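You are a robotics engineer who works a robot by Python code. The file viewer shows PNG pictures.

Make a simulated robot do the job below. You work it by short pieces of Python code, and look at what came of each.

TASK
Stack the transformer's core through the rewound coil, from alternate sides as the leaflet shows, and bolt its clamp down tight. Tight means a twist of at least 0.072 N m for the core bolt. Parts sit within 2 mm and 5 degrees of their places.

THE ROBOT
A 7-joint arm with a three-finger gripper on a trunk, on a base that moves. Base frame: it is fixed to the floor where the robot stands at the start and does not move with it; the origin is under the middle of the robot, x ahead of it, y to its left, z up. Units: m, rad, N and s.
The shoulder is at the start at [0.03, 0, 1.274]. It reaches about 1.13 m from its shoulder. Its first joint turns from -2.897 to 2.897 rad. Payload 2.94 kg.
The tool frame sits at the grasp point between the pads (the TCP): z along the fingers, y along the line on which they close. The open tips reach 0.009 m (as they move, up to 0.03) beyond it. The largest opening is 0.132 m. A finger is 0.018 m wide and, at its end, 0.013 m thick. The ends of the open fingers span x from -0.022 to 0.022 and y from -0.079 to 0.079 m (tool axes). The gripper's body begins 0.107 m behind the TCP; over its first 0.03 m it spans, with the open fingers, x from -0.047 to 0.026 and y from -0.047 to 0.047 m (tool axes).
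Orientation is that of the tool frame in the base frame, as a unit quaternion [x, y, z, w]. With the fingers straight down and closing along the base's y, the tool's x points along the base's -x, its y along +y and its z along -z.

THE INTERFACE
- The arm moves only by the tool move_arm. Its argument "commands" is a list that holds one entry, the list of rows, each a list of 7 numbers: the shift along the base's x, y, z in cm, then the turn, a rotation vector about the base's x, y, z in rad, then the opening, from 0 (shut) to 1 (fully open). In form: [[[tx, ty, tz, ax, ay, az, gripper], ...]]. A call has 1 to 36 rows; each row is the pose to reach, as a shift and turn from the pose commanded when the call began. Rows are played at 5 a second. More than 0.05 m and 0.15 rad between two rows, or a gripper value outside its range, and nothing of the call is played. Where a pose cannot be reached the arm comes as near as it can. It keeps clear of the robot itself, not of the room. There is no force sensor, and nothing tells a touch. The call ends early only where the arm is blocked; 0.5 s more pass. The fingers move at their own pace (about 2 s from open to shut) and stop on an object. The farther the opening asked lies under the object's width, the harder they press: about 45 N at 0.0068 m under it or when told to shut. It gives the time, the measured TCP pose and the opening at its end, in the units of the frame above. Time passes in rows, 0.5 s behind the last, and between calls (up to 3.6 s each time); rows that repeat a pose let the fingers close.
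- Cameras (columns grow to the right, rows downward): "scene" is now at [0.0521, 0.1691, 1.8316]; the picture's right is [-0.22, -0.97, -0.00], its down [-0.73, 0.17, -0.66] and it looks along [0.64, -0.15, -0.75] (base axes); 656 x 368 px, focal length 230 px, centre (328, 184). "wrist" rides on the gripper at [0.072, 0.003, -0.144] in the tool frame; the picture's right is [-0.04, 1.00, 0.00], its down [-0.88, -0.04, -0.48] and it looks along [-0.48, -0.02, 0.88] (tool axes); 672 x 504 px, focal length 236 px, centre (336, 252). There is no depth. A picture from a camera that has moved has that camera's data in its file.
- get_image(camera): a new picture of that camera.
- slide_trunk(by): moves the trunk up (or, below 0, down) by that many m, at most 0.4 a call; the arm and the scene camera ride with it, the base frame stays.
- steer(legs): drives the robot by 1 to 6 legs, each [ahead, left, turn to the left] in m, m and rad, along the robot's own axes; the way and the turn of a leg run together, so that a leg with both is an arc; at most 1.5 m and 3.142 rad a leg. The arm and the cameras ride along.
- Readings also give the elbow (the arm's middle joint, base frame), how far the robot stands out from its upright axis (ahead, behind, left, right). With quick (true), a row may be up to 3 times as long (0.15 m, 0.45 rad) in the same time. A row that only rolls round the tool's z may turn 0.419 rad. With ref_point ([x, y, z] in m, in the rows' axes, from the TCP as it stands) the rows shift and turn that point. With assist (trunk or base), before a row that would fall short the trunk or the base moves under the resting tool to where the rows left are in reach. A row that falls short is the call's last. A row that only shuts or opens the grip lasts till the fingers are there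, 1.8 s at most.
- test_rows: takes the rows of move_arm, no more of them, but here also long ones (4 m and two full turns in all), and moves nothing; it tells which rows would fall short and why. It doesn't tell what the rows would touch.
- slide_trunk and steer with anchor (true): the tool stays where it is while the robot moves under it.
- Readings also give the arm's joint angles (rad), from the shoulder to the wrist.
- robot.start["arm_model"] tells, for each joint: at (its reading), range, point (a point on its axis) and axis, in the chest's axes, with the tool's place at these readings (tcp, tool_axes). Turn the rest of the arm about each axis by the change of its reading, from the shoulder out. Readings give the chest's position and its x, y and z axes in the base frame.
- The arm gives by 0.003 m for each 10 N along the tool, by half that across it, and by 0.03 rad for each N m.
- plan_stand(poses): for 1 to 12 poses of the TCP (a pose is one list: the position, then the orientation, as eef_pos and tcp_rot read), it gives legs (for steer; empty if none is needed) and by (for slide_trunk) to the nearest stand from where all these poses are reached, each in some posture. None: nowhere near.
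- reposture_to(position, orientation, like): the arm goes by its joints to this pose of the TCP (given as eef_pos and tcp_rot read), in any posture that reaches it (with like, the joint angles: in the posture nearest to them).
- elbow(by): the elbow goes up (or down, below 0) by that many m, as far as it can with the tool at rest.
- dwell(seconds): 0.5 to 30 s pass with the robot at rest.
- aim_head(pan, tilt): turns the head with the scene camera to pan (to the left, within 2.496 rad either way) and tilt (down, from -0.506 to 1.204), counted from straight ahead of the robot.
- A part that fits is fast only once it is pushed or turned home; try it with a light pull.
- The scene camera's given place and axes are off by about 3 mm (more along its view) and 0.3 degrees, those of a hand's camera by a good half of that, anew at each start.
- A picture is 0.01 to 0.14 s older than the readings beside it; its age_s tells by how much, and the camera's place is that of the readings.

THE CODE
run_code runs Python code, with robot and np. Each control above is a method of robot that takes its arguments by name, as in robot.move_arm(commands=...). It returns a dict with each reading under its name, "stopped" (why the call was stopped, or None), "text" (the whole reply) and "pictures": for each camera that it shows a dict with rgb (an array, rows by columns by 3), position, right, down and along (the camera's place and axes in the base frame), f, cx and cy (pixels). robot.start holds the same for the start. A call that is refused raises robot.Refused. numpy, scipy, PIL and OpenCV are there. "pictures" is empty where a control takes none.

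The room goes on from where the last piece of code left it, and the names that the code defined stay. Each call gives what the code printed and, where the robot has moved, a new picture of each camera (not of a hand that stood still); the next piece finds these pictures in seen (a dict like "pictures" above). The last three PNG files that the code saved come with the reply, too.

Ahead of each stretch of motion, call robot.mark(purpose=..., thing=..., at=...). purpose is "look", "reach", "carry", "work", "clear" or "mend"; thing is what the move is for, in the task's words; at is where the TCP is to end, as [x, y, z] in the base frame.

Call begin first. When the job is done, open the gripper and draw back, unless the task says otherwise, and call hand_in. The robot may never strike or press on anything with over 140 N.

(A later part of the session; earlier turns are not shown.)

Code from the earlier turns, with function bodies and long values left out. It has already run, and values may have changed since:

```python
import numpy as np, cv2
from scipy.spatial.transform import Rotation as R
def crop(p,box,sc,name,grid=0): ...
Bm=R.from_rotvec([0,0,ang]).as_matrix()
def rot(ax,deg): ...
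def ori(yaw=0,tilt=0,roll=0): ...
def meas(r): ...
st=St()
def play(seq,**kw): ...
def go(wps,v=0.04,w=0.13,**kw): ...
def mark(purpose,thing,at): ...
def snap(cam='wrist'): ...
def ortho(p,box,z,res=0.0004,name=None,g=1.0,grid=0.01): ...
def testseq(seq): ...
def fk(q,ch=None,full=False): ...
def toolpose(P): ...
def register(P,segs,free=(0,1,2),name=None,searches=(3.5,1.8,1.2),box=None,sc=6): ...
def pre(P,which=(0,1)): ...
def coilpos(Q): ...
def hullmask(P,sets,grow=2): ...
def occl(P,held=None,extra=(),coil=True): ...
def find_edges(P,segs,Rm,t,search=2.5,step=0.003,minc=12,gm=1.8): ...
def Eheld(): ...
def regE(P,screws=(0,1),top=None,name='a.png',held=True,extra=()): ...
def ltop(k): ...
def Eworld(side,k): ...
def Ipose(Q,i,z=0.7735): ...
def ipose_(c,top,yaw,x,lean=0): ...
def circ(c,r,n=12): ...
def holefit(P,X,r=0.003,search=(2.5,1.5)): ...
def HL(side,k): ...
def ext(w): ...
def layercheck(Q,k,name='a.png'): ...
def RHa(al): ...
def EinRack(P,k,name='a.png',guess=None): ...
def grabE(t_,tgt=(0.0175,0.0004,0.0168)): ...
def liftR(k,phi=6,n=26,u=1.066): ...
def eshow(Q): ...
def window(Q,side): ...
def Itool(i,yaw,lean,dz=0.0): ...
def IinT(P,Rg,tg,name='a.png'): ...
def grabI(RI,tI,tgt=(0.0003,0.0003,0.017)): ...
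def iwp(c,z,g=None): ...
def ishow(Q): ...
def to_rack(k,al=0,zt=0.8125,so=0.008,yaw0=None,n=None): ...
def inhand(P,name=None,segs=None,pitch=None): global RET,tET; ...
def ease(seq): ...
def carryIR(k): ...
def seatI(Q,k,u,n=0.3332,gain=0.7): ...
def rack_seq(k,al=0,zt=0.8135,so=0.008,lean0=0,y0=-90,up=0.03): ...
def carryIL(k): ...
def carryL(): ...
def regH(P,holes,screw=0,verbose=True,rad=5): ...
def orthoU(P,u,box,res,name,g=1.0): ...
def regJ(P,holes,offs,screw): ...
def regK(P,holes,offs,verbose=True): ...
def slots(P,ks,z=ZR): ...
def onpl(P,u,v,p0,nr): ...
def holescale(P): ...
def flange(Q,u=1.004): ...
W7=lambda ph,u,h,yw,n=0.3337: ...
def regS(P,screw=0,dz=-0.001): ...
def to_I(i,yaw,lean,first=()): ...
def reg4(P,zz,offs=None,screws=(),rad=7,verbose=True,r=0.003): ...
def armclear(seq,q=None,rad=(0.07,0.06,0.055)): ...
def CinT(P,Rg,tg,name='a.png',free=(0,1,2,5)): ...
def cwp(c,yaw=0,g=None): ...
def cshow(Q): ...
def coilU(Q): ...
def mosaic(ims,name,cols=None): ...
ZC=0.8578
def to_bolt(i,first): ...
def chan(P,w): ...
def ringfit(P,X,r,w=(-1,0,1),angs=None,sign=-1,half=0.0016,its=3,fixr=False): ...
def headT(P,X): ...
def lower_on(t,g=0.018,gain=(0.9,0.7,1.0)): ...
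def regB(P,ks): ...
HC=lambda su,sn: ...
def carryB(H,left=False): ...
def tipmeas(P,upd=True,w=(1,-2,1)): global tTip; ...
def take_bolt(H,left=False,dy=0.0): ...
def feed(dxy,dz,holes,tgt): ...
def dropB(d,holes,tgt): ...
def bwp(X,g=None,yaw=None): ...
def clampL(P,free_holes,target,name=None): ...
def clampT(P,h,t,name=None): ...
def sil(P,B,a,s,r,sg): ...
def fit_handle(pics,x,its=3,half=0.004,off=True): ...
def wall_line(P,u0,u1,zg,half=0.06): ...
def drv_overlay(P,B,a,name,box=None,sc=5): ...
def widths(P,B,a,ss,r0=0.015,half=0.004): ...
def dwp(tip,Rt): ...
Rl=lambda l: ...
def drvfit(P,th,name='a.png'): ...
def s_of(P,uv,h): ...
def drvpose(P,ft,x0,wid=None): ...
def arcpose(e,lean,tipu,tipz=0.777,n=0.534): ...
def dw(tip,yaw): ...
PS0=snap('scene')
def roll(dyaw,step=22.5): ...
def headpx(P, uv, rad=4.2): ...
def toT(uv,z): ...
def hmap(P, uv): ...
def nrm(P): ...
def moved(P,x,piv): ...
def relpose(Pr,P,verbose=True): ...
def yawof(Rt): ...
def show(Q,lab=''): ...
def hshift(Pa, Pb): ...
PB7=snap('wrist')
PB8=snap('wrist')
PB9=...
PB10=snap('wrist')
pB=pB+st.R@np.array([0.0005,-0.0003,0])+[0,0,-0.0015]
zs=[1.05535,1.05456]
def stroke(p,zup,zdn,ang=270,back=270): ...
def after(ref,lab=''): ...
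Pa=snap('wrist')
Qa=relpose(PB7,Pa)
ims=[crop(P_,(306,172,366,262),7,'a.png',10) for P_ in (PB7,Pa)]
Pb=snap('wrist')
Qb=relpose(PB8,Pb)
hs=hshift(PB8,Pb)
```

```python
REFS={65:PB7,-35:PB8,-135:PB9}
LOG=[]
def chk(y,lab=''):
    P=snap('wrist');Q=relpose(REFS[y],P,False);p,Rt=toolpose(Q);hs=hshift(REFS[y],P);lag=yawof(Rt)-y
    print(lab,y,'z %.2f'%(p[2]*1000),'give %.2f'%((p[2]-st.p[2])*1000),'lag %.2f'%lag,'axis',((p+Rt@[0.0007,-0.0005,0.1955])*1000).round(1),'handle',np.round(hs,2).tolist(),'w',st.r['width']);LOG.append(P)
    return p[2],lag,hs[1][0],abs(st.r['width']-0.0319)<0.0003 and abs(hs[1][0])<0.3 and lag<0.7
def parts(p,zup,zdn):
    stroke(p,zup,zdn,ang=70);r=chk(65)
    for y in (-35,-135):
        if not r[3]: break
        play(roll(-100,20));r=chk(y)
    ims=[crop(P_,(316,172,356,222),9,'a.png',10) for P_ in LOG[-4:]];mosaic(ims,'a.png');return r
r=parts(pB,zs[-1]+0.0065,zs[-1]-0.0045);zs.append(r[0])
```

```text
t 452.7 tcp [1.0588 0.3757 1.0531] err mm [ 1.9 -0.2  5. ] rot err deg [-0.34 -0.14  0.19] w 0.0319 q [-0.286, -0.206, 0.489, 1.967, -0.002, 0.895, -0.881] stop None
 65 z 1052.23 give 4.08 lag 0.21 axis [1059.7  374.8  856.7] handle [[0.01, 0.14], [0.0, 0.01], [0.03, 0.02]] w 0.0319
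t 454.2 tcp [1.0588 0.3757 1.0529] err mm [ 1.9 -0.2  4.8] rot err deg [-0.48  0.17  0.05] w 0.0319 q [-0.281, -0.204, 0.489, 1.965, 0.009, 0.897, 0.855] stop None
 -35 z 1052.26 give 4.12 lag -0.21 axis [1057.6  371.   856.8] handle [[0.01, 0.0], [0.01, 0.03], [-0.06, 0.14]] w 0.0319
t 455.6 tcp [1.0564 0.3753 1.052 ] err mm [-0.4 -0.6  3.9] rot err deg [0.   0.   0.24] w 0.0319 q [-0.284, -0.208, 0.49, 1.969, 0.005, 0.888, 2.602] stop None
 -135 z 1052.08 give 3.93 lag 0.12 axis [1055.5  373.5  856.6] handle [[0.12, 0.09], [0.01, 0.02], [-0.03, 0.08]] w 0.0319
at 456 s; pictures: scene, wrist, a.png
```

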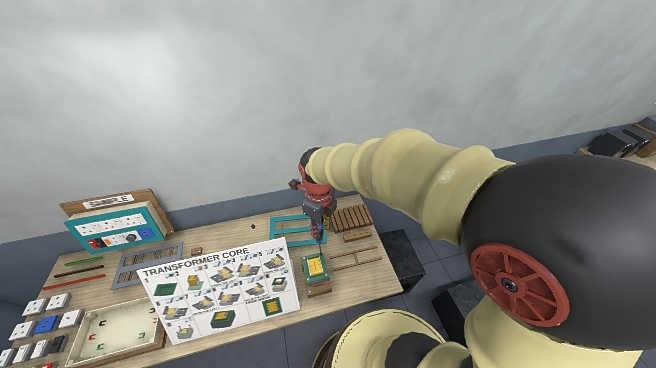

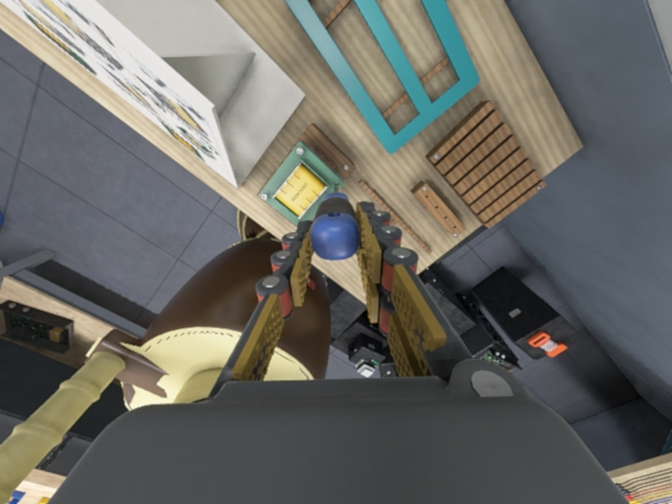

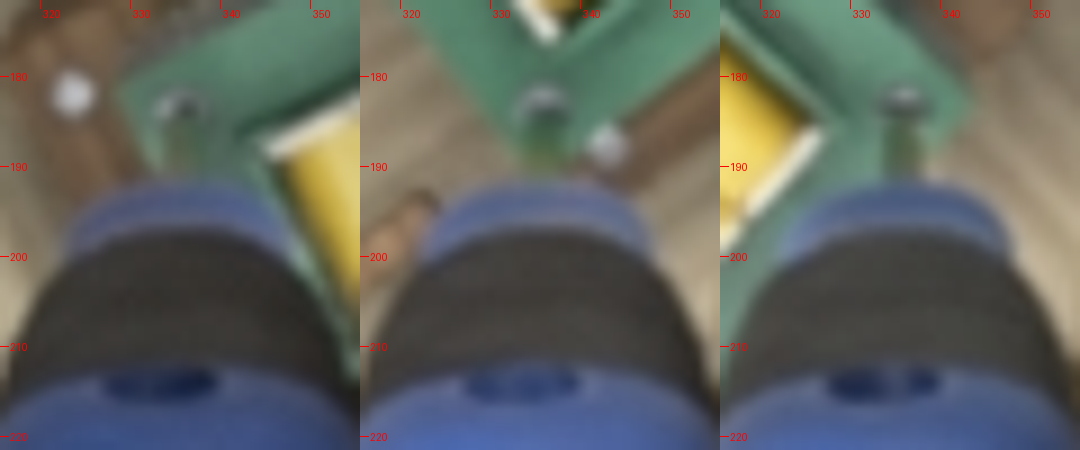

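```python
r=parts(pB,zs[-1]+0.0065,zs[-1]-0.0045);zs.append(r[0])
```

```text
t 459.7 tcp [1.0564 0.375  1.0518] err mm [-0.5 -0.8  4.2] rot err deg [-0.2  -0.47  0.09] w 0.0319 q [-0.291, -0.206, 0.489, 1.967, -0.009, 0.894, -0.869] stop None
 65 z 1051.64 give 4.05 lag 0.05 axis [1059.7  374.8  856.2] handle [[0.01, 0.18], [-0.02, 0.05], [0.0, 0.04]] w 0.0319
t 461.2 tcp [1.0567 0.3749 1.0516] err mm [-0.2 -1.   4. ] rot err deg [-0.32  0.17  0.17] w 0.0319 q [-0.284, -0.206, 0.492, 1.965, 0.005, 0.895, 0.859] stop None
 -35 z 1051.85 give 4.27 lag -0.12 axis [1057.4  370.8  856.4] handle [[0.02, 0.02], [-0.03, 0.05], [-0.07, 0.11]] w 0.0319
t 462.5 tcp [1.0566 0.3759 1.0515] err mm [-0.2  0.   3.9] rot err deg [-0.09  0.24  1.13] w 0.0319 q [-0.283, -0.208, 0.492, 1.967, 0.009, 0.888, 2.583] stop None
 -135 z 1051.94 give 4.36 lag 1.09 axis [1055.2  373.8  856.4] handle [[0.0, 0.14], [-0.04, 0.02], [-0.02, 0.05]] w 0.0319
at 463 s; pictures: scene, wrist, a.png
```

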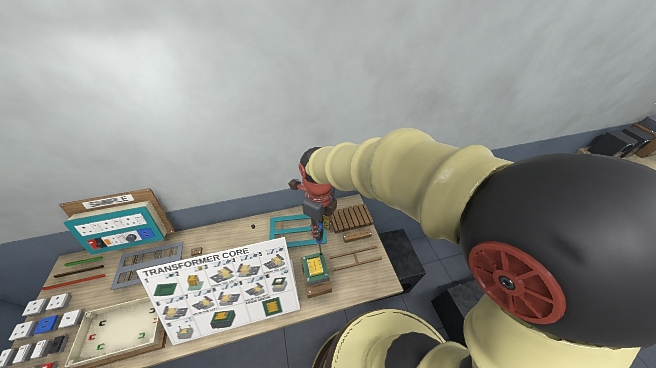

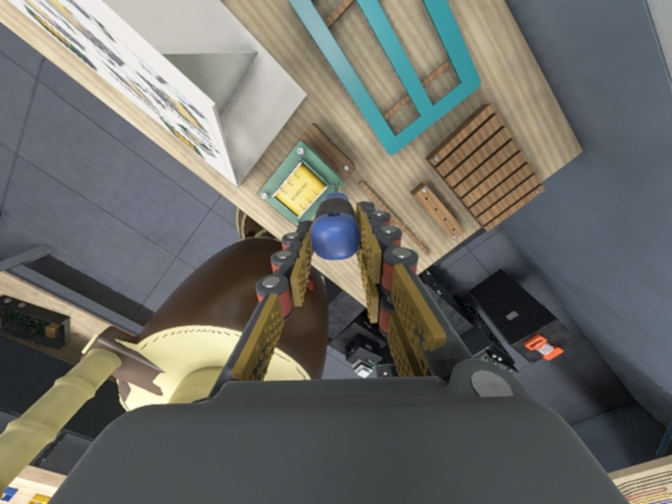

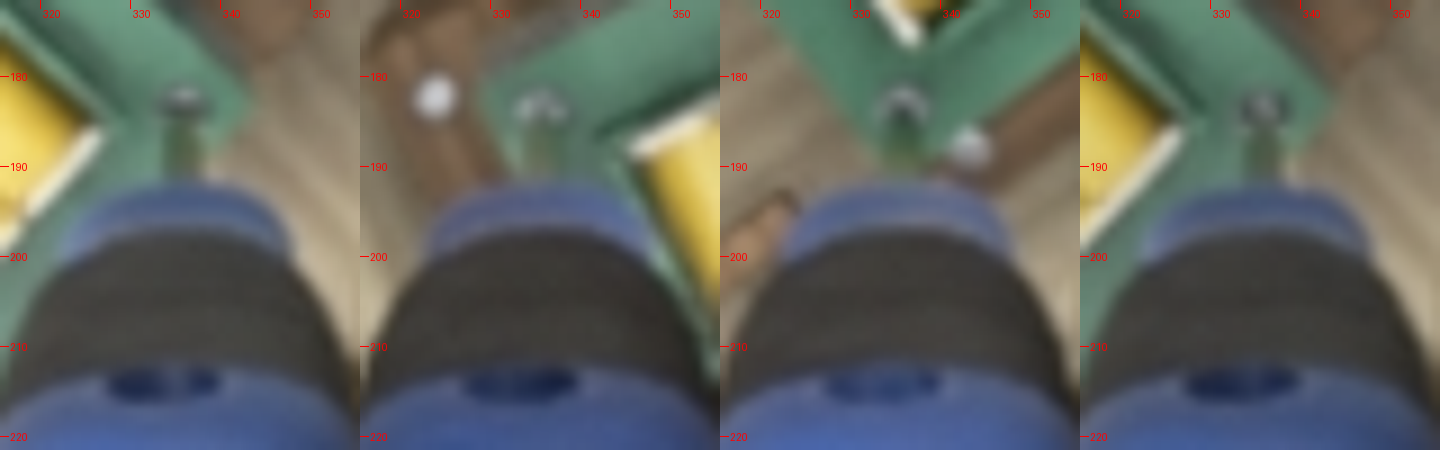

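```python
Pend1=LOG[-1]
pU=np.array([pB[0],pB[1],1.063])
mark('carry','screwdriver',pU)
go([(pU,None,None,0.008)]);P=snap('wrist');Q=relpose(PB9,P);show(Q,'lifted');PL1=P
ims=[crop(P_,(316,172,356,222),9,'a.png',10) for P_ in (PB10,Pend1,P)];mosaic(ims,'a.png')
crop(P,(250,130,370,230),9,'b.png',10)
```

```text
t 463.4 tcp [1.0566 0.3737 1.0562] err mm [-0.2 -2.2 -6.8] rot err deg [-0.51  0.63  0.24] w 0.0319 q [-0.279, -0.22, 0.483, 1.974, 0.017, 0.906, 2.588] stop None
rel n 45 med 0.05
lifted tcp [1056.77  372.21 1057.26] axis@tip [1053.74  370.78  861.78] yaw -134.80 lean [-0.64 -0.46]
at 463 s; pictures: scene, wrist, a.png, b.png
```

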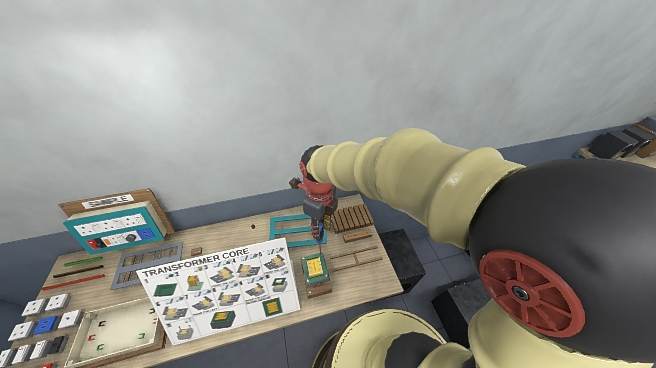

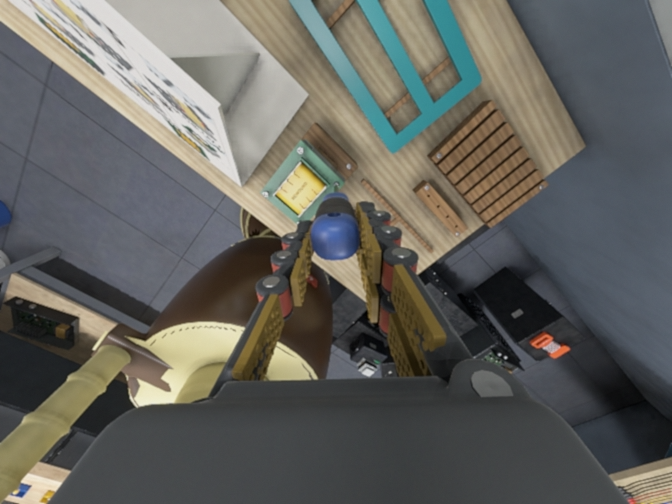

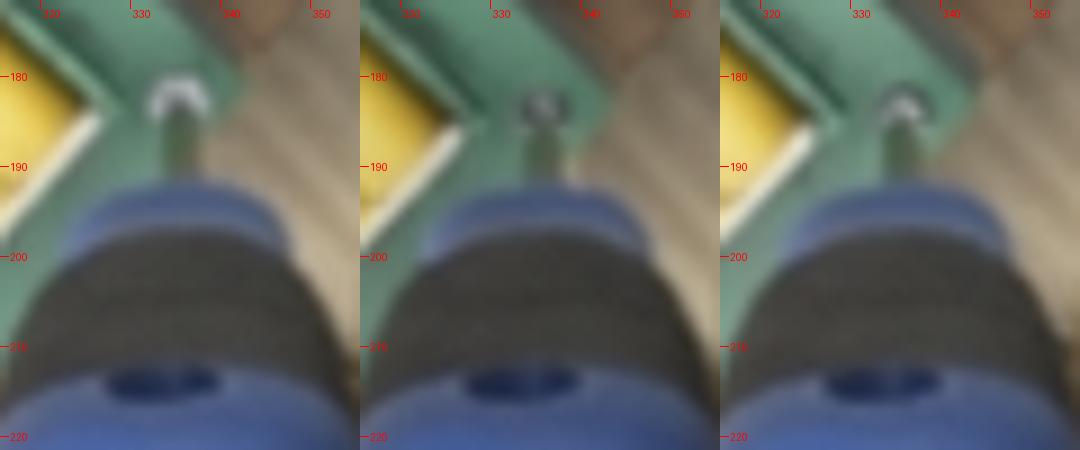

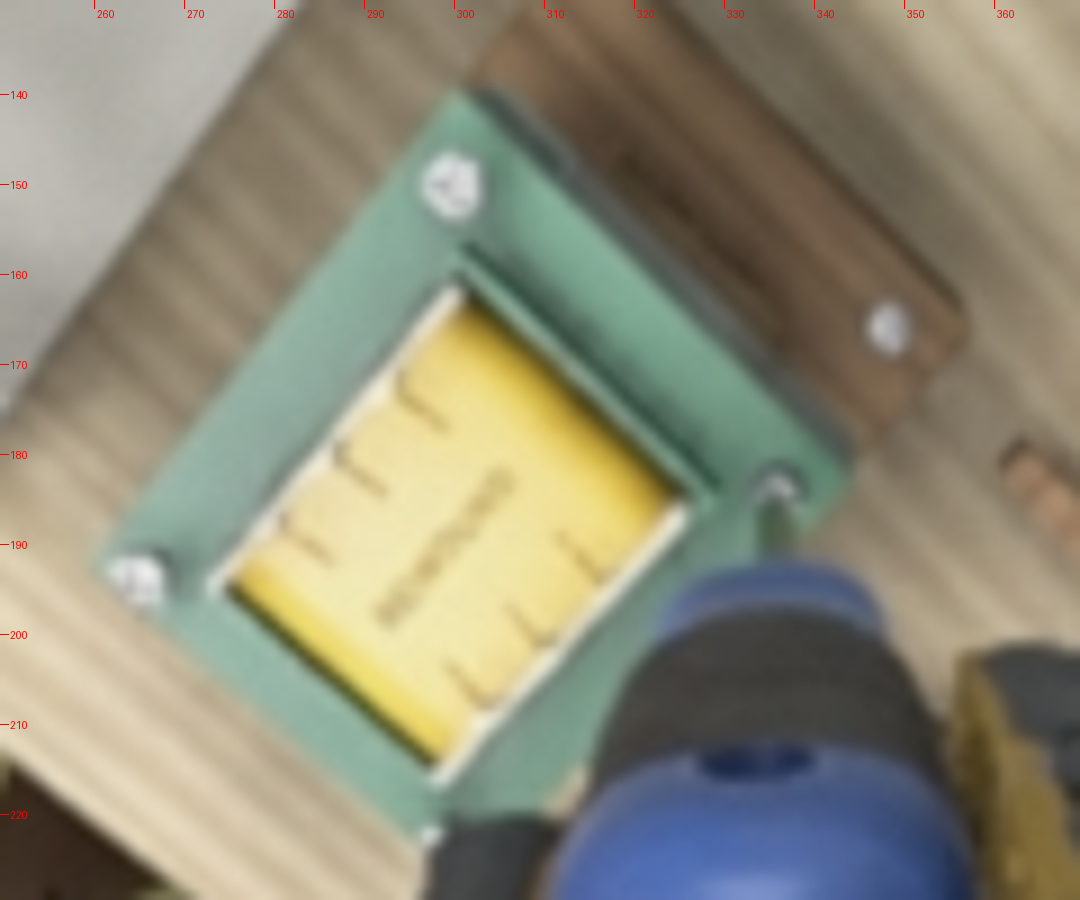

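```python
P=snap('wrist');Q=relpose(PB9,P);show(Q,'now');print(meas(st.r)[0])
Qe=relpose(PB9,Pend1);Qr=relpose(PB9,PB10)
box=(0.965,0.26,1.085,0.415)
mosaic([ortho(q,box,ZC,0.00022,g=0.9) for q in (Qr,Qe,Q)],'a.png')
mosaic([ortho(q,box,0.806,0.00022,g=0.9) for q in (Qr,Qe,Q)],'b.png')
Ps=snap('scene');mosaic([crop(q,(290,235,345,305),10,'c.png') for q in (PS0,Ps)],'c.png')
```

```text
rel n 45 med 0.05
now tcp [1056.74  372.21 1057.29] axis@tip [1053.72  370.77  861.82] yaw -134.80 lean [-0.64 -0.46]
[1.0566 0.3737 1.0562]
rel n 45 med 0.06
rel n 45 med 0.05
at 463 s; pictures: a.png, b.png, c.png
```

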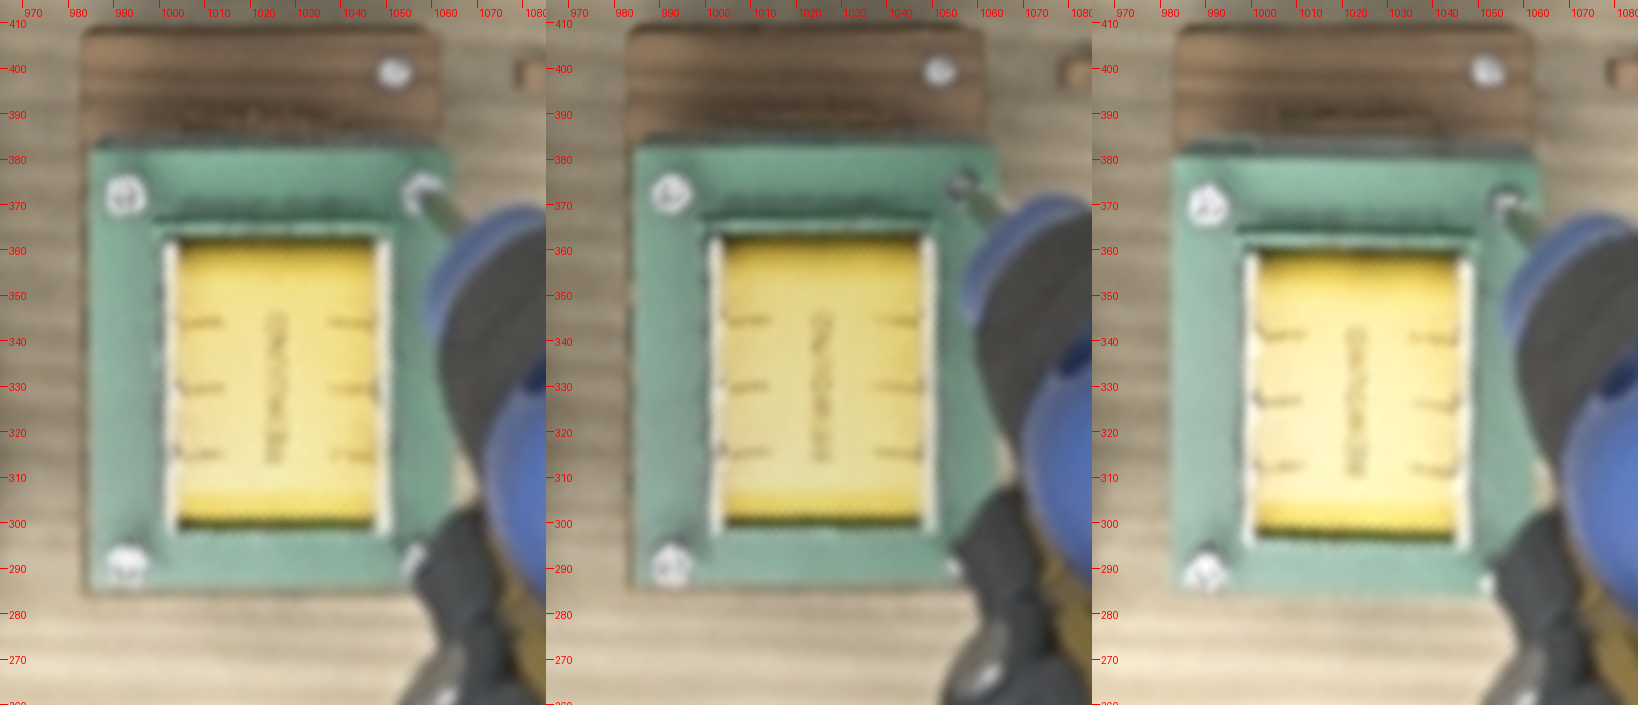

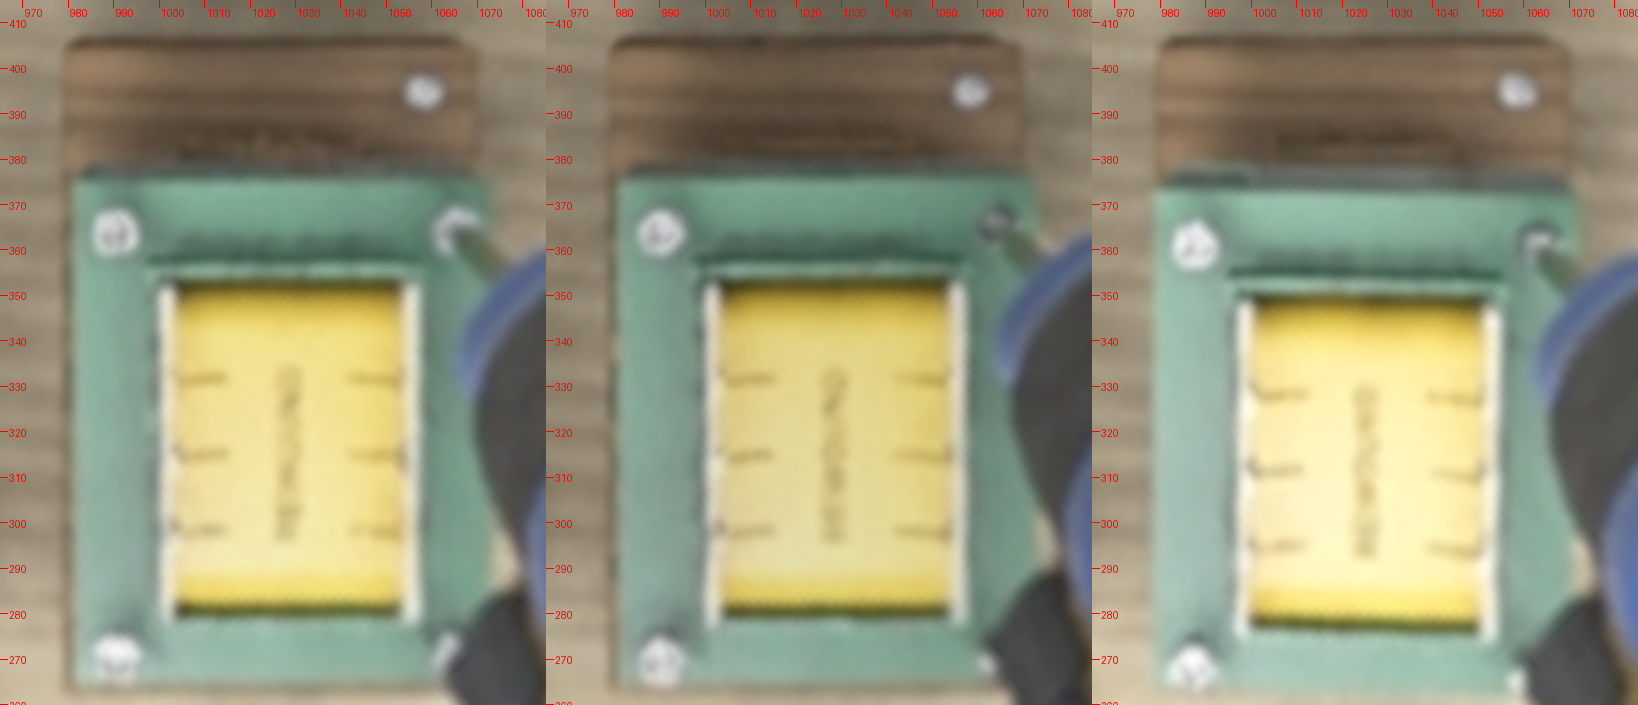

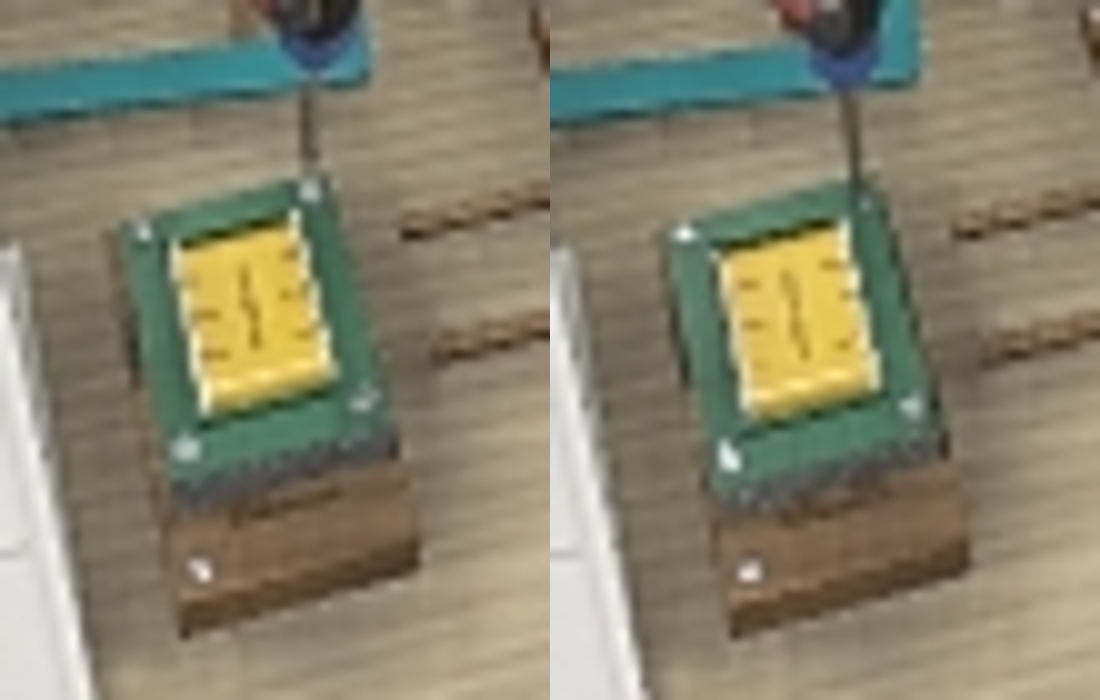

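```python
pD=np.array([pB[0],pB[1],1.0495])
mark('mend','core bolt',pD)
go([(pD,None,None,0.002)]);P=snap('wrist');Q=relpose(PB9,P);show(Q,'lowered');PL2=P
box=(0.965,0.26,1.085,0.415)
mosaic([ortho(q,box,ZC,0.00022,g=0.9) for q in (Qr,Qe,Q)],'a.png')
```

```text
t 465.0 tcp [1.0559 0.3747 1.0525] err mm [-1.  -1.2  3. ] rot err deg [-0.2   0.25 -0.18] w 0.0319 q [-0.288, -0.211, 0.49, 1.97, 0.003, 0.892, 2.613] stop None
rel n 45 med 0.08
lowered tcp [1056.62  372.9  1052.9 ] axis@tip [1055.37  372.69  857.4 ] yaw -135.26 lean [-0.12 -0.1 ]
at 465 s; pictures: scene, wrist, a.png
```

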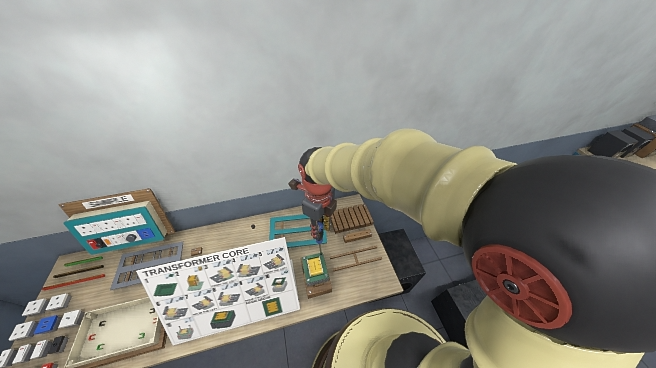

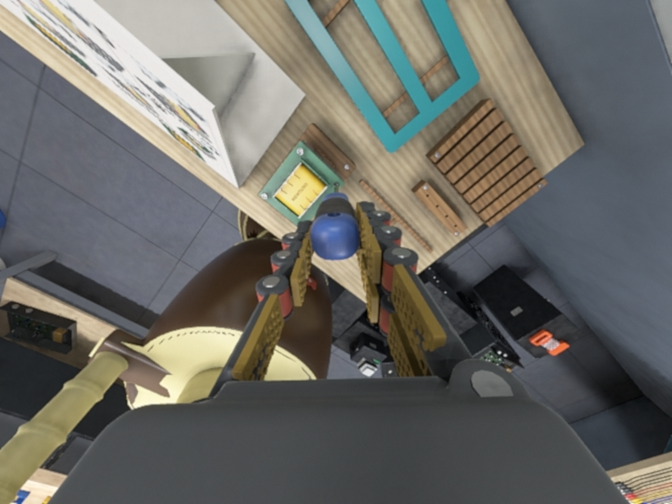

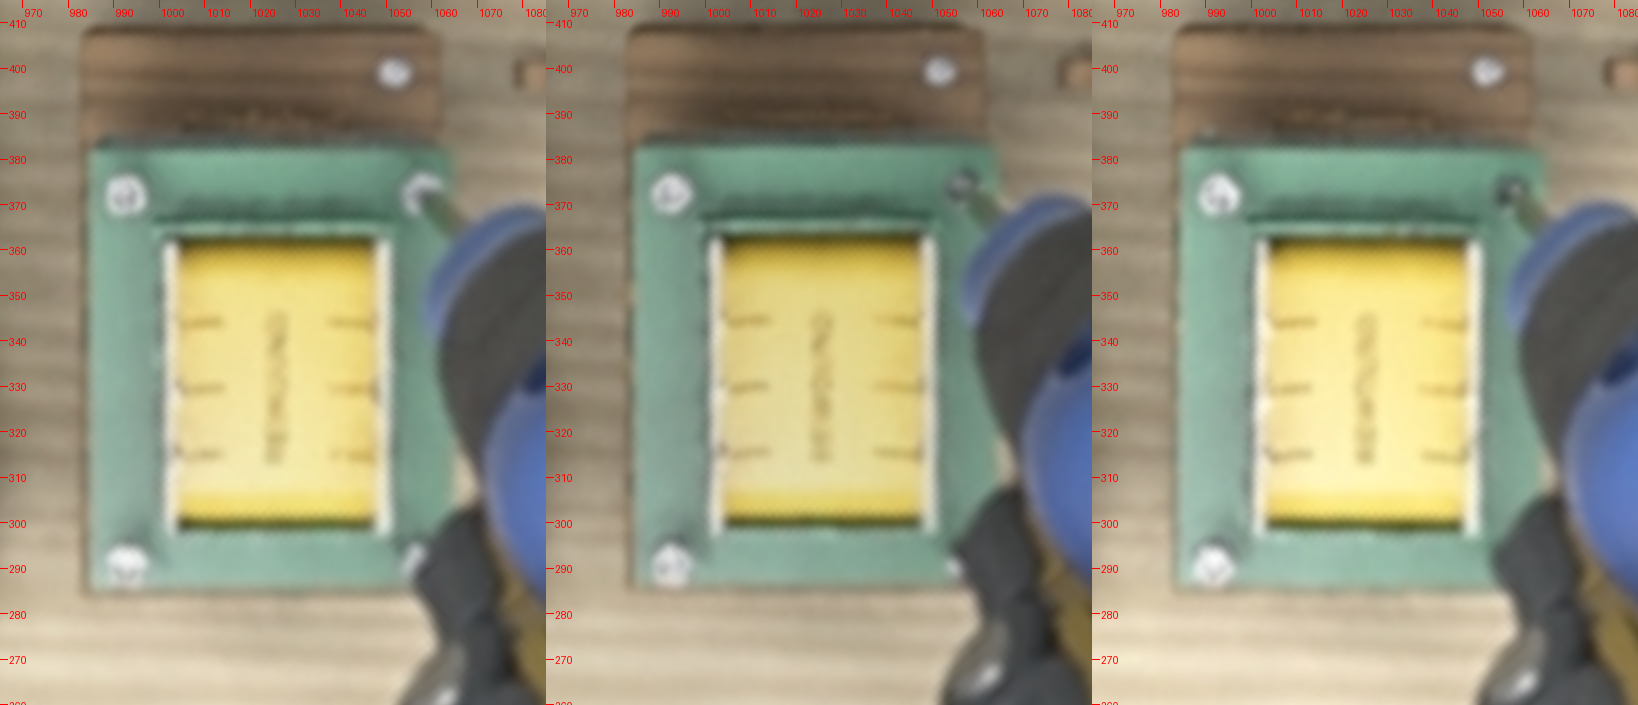

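```python
print('handle vs end',hshift(Pend1,PL2))
Rr=rot('z',2.5)@st.R
pU=np.array([pB[0],pB[1],1.056])
mark('mend','screwdriver',pU)
go([(st.p,Rr,None),(pU,Rr,None,0.002)]);P=snap('wrist');Q=relpose(PB9,P);show(Q,'eased');PL3=P;print(st.p,hshift(Pend1,PL3))
mosaic([ortho(q,box,ZC,0.00022,g=0.9) for q in (Qr,Q)],'a.png')
```

```text
handle vs end [array([ 0.02, -0.01]), array([0.02, 0.01]), array([-0.02, -0.01])]
t 466.3 tcp [1.0585 0.3753 1.0534] err mm [ 1.7 -0.5 -2.6] rot err deg [-0.08  0.35  0.03] w 0.0319 q [-0.281, -0.22, 0.487, 1.974, 0.009, 0.894, 2.559] stop None
rel n 45 med 0.05
eased tcp [1058.5   372.14 1055.59] axis@tip [1056.38  372.52  860.1 ] yaw -132.59 lean [-0.37  0.08]
[1.0568 0.3759 1.056 ] [array([0.04, 0.07]), array([ 0.07, -0.18]), array([ 0.  , -0.14])]
at 466 s; pictures: scene, wrist, a.png
```

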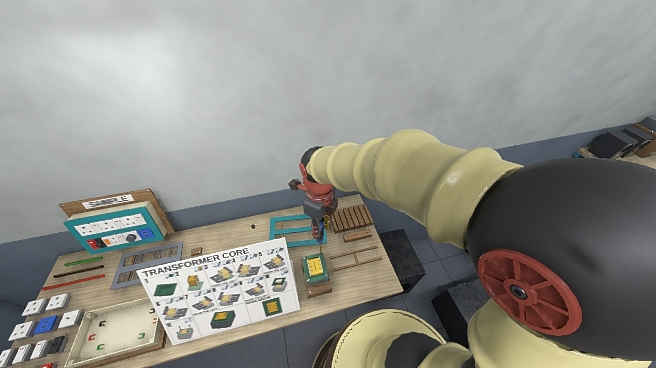

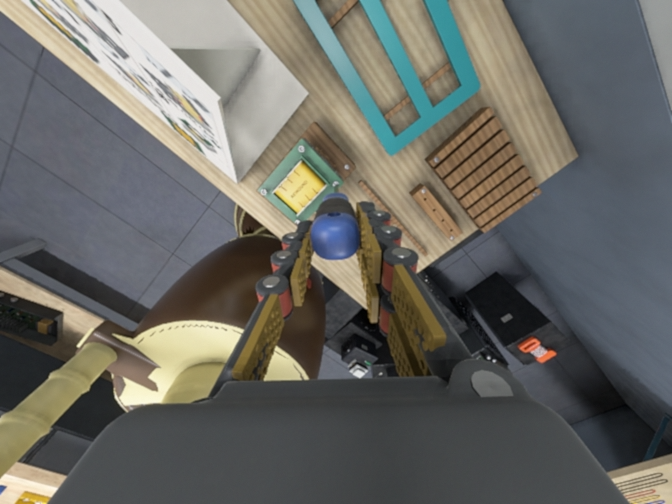

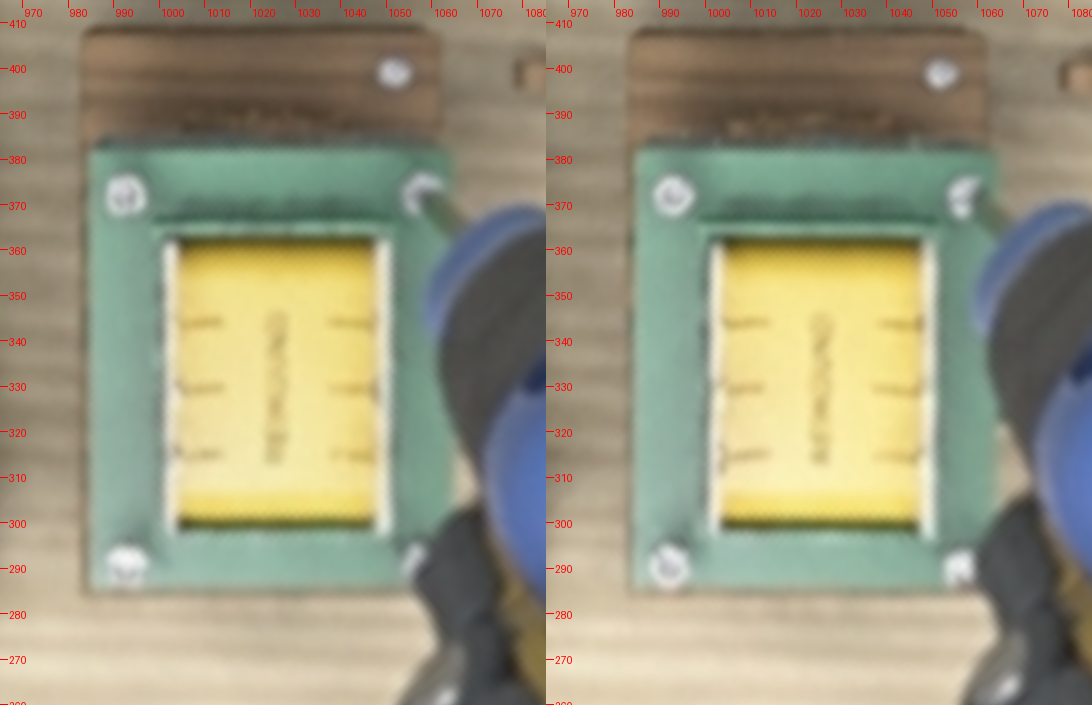

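```python
def hop(p1,yaw1,ztop=1.088,n=16):
    p0=st.p.copy();y0=yawof(st.R);seq=[];p1=np.array(p1,float)
    for i in range(1,n+1):
        t=i/n
        s=np.clip((t-0.17)/0.62,0,1);s=s*s*(3-2*s)
        up=np.sin(np.pi/2*min(1,t/0.27));dn=np.sin(np.pi/2*min(1,(1-t)/0.3))
        z=p0[2]+(ztop-p0[2])*up if t<0.5 else p1[2]+(ztop-p1[2])*dn
        a=np.clip((t-1/n)/(1-2/n),0,1)
        seq.append((np.r_[p0[:2]+(p1[:2]-p0[:2])*s,z],ori(y0+(yaw1-y0)*a),st.g))
    return seq
h=HC(-1,-1);p2=np.array([h[0]-0.001,h[1]+0.002,1.067])
seq=hop(p2,170);qs=armclear(seq);print(np.array([s[0] for s in seq]).round(3));testseq(seq)
```

```text
Traceback (most recent call last):
  File "code157", line 2, in armclear
    qs=simq(seq,q,show=False);worst=1;wall=1
  File "code16", line 31, in simq
    q,e=ik(p,Rt,q,ch);out.append(q)
        ~~^^^^^^^^^^^
  File "code16", line 19, in ik
    p1,R1,pts,axs=fk(q,ch,True)
                  ~~^^^^^^^^^^^
  File "code16", line 11, in fk
    pts.append(cp+cR@(Rr@PT[i]+t));axs.append(cR@Rr@AX[i])
                                              ~~~~~^~~~~~
ValueError: matmul: Input operand 1 does not have enough dimensions (has 0, gufunc core with signature (n?,k),(k,m?)->(n?,m?) requires 1)
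at 466 s; pictures: none, as the robot has not moved
```

```python
AX=np.array(robot.start['arm_model']['axis'],float);AX/=np.linalg.norm(AX,axis=1)[:,None]
print(fk(np.array(st.r['joint angles']))[0],meas(st.r)[0])
seq=hop(p2,170);qs=armclear(seq);print(np.array([s[0] for s in seq]).round(3));testseq(seq)
```

```text
[1.0551 0.3708 1.0582] [1.0585 0.3753 1.0534]
arm-leaf 200 arm-wall 242 q end [-0.51 -0.34  0.48  2.08  0.    0.92 -2.49] j6 min 0.92
[[1.057 0.376 1.067]
 [1.057 0.376 1.077]
 [1.057 0.376 1.084]
 [1.054 0.372 1.088]
 [1.048 0.365 1.088]
 [1.041 0.355 1.088]
 [1.032 0.344 1.088]
 [1.022 0.332 1.088]
 [1.013 0.32  1.088]
 [1.004 0.309 1.088]
 [0.998 0.301 1.088]
 [0.994 0.296 1.087]
 [0.993 0.295 1.084]
 [0.993 0.295 1.08 ]
 [0.993 0.295 1.074]
 [0.993 0.295 1.067]]
would fall short: row 10, 11, 12, 13, 14, 15, 16 (row 10: joint 7 at its end (1 is at the shoulder); short by 0.007 m and 2.618 rad; another posture of the arm reaches the last pose; with assist the robot looks for a place from which the rows are in reach)
at 466 s; pictures: scene, wrist
```

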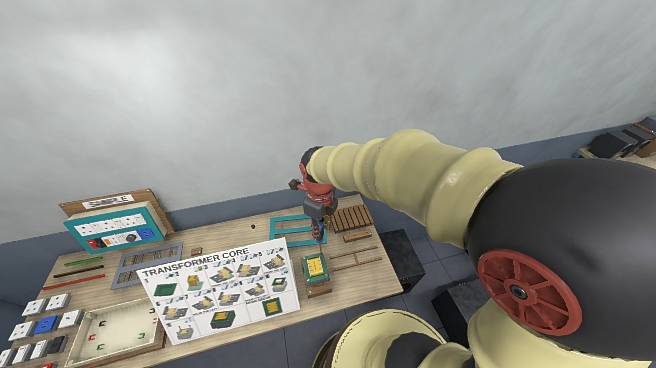

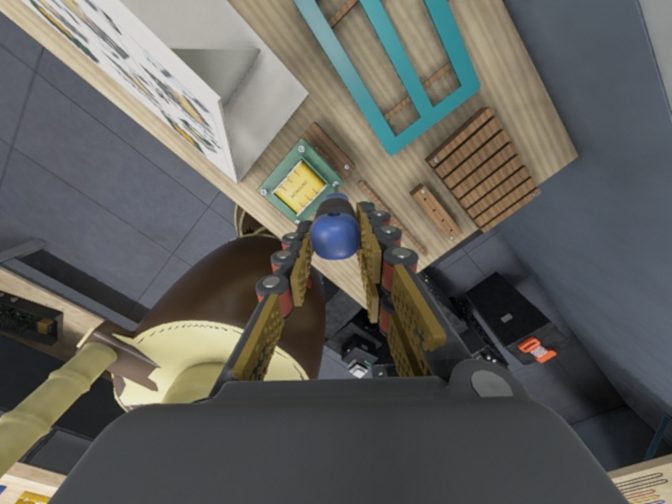

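```python
def rows_of(seq):
    out=[];prev=np.zeros(3)
    for p,Rr,g in seq:
        v=R.from_matrix(Rr@st.R.T).as_rotvec();a=np.linalg.norm(v)
        c=[v] if a<1e-6 else [v,v*(a-2*np.pi)/a]
        v=min(c,key=lambda x:np.linalg.norm(x-prev));prev=v
        out.append([float(x) for x in list(100*(Bm@(p-st.p)))+list(Bm@v)+[g]])
    return out
seq=hop(p2,179.9)
if testseq(seq):
    mark('carry','screwdriver',p2)
    play(seq,quick=True)
    PC0=snap('wrist');show(PC0)
    mosaic([crop(PC0,(316,165,356,215),14,'a.png',10)],'a.png')
```

```text
every row is in reach
t 470.0 tcp [0.9944 0.294  1.0653] err mm [ 1.1 -1.2 -1.7] rot err deg [ 0.36 -0.07 -0.19] w 0.0319 q [-0.524, -0.346, 0.482, 2.094, -0.003, 0.902, -2.641] stop None
 tcp [ 993.9   292.59 1067.07] axis@tip [993.4  294.43 871.58] yaw 179.60 lean [-0.    0.33]
at 470 s; pictures: scene, wrist, a.png
```

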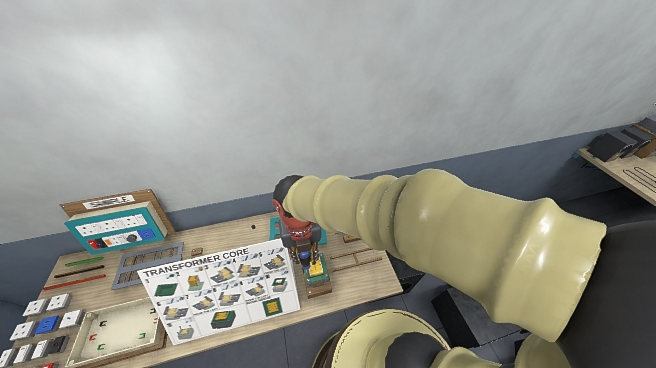

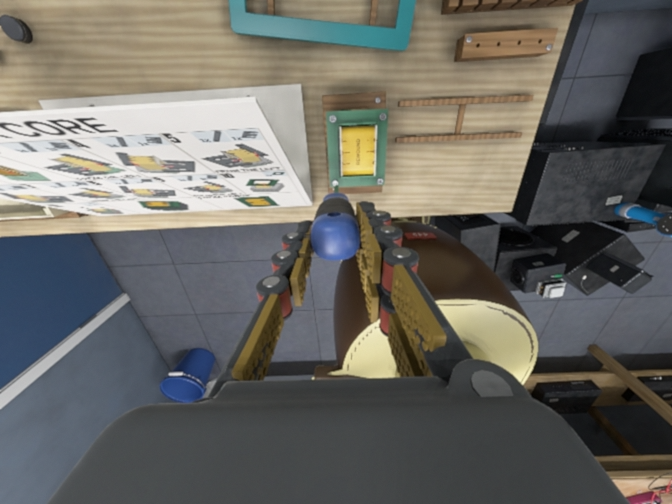

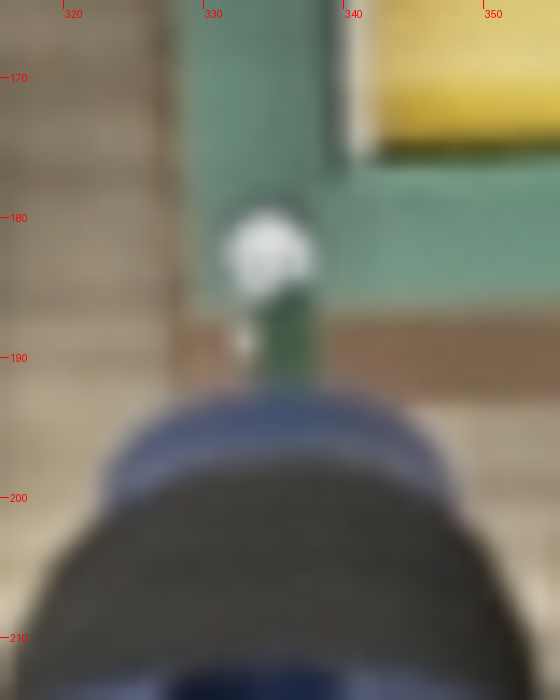

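```python
crop(PC0,(315,85,400,200),9,'b.png',10)
pB=st.p+st.R@np.array([-0.0003,-0.0012,0]);pB[2]=1.0525
mark('work','core bolt',pB)
go([(np.r_[pB[:2],1.063],None,None,0.004),(pB,None,None,0.004)])
PC1=snap('wrist');Q=relpose(PC0,PC1);show(PC0);show(Q);print(st.p)
mosaic([crop(P_,(316,165,356,215),14,'a.png',10) for P_ in (PC0,PC1)],'a.png')
```

```text
t 471.4 tcp [0.9923 0.2956 1.0555] err mm [0.2 0.7 3. ] rot err deg [ 0.4  -0.22  0.16] w 0.0319 q [-0.531, -0.332, 0.496, 2.094, -0.007, 0.876, -2.639] stop None
rel n 40 med 0.11
 tcp [ 993.9   292.59 1067.07] axis@tip [993.4  294.43 871.58] yaw 179.60 lean [-0.    0.33]
 tcp [ 991.61  293.59 1055.55] axis@tip [991.5  295.72 860.06] yaw 179.96 lean [0.11 0.42]
[0.9921 0.2949 1.0525]
at 471 s; pictures: scene, wrist, b.png, a.png
```

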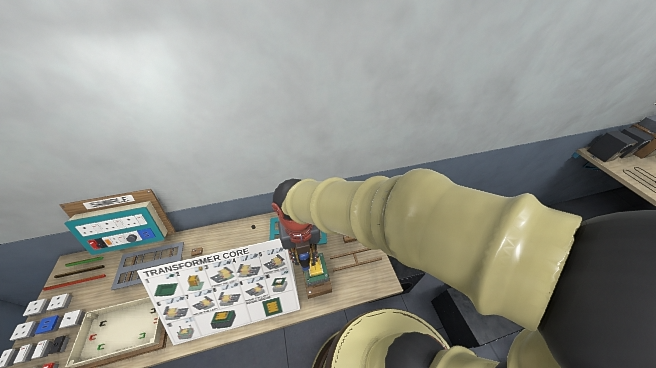

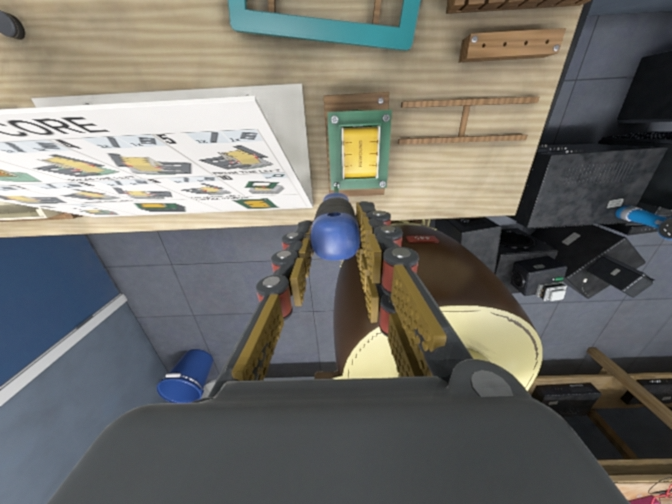

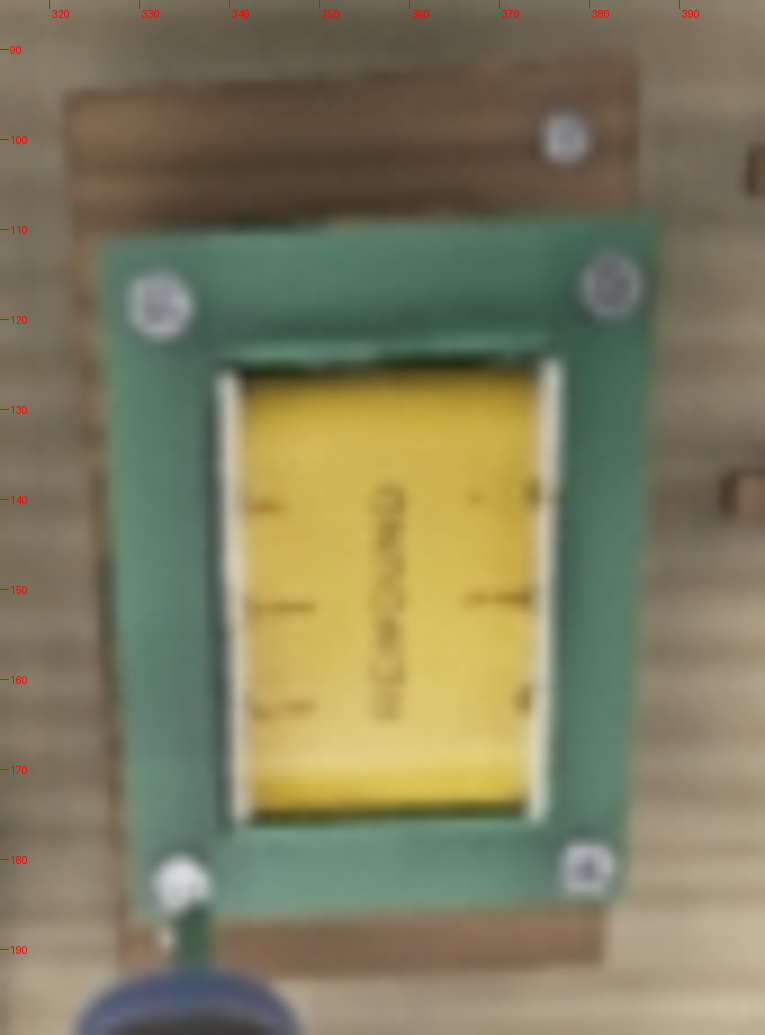

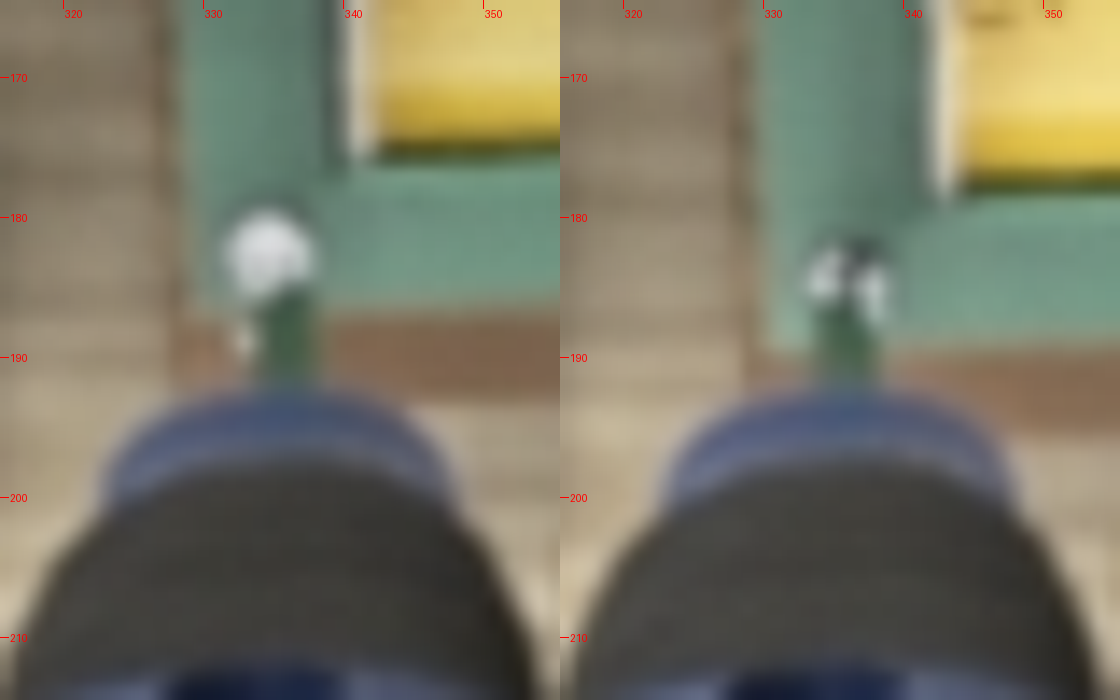

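```python
pB=pB+st.R@np.array([0.0004,0.0004,0])+[0,0,-0.0005]
mark('work','core bolt',pB)
dy=-135-yawof(st.R);dy=dy if dy<0 else dy-360;print(dy)
seq=[(pB,st.R,st.g)]+[(pB,rot('z',dy*(i+1)/14)@st.R,st.g) for i in range(14)]
play(seq);PC2=snap('wrist');show(PC2)
REF=PC2;ENDS=[PC2];zs=[toolpose(PC2)[0][2]]
mosaic([crop(P_,(316,165,356,215),14,'a.png',10) for P_ in (PC1,PC2)],'a.png')
```

```text
-314.9
t 474.8 tcp [0.9928 0.2953 1.0536] err mm [0.3 0.  1.6] rot err deg [0.18 0.56 0.4 ] w 0.0319 q [-0.52, -0.332, 0.494, 2.1, 0.007, 0.871, 2.836] stop None
 tcp [ 992.85  293.43 1054.63] axis@tip [990.58 294.35 859.14] yaw -134.72 lean [-0.42  0.23]
at 475 s; pictures: scene, wrist, a.png
```

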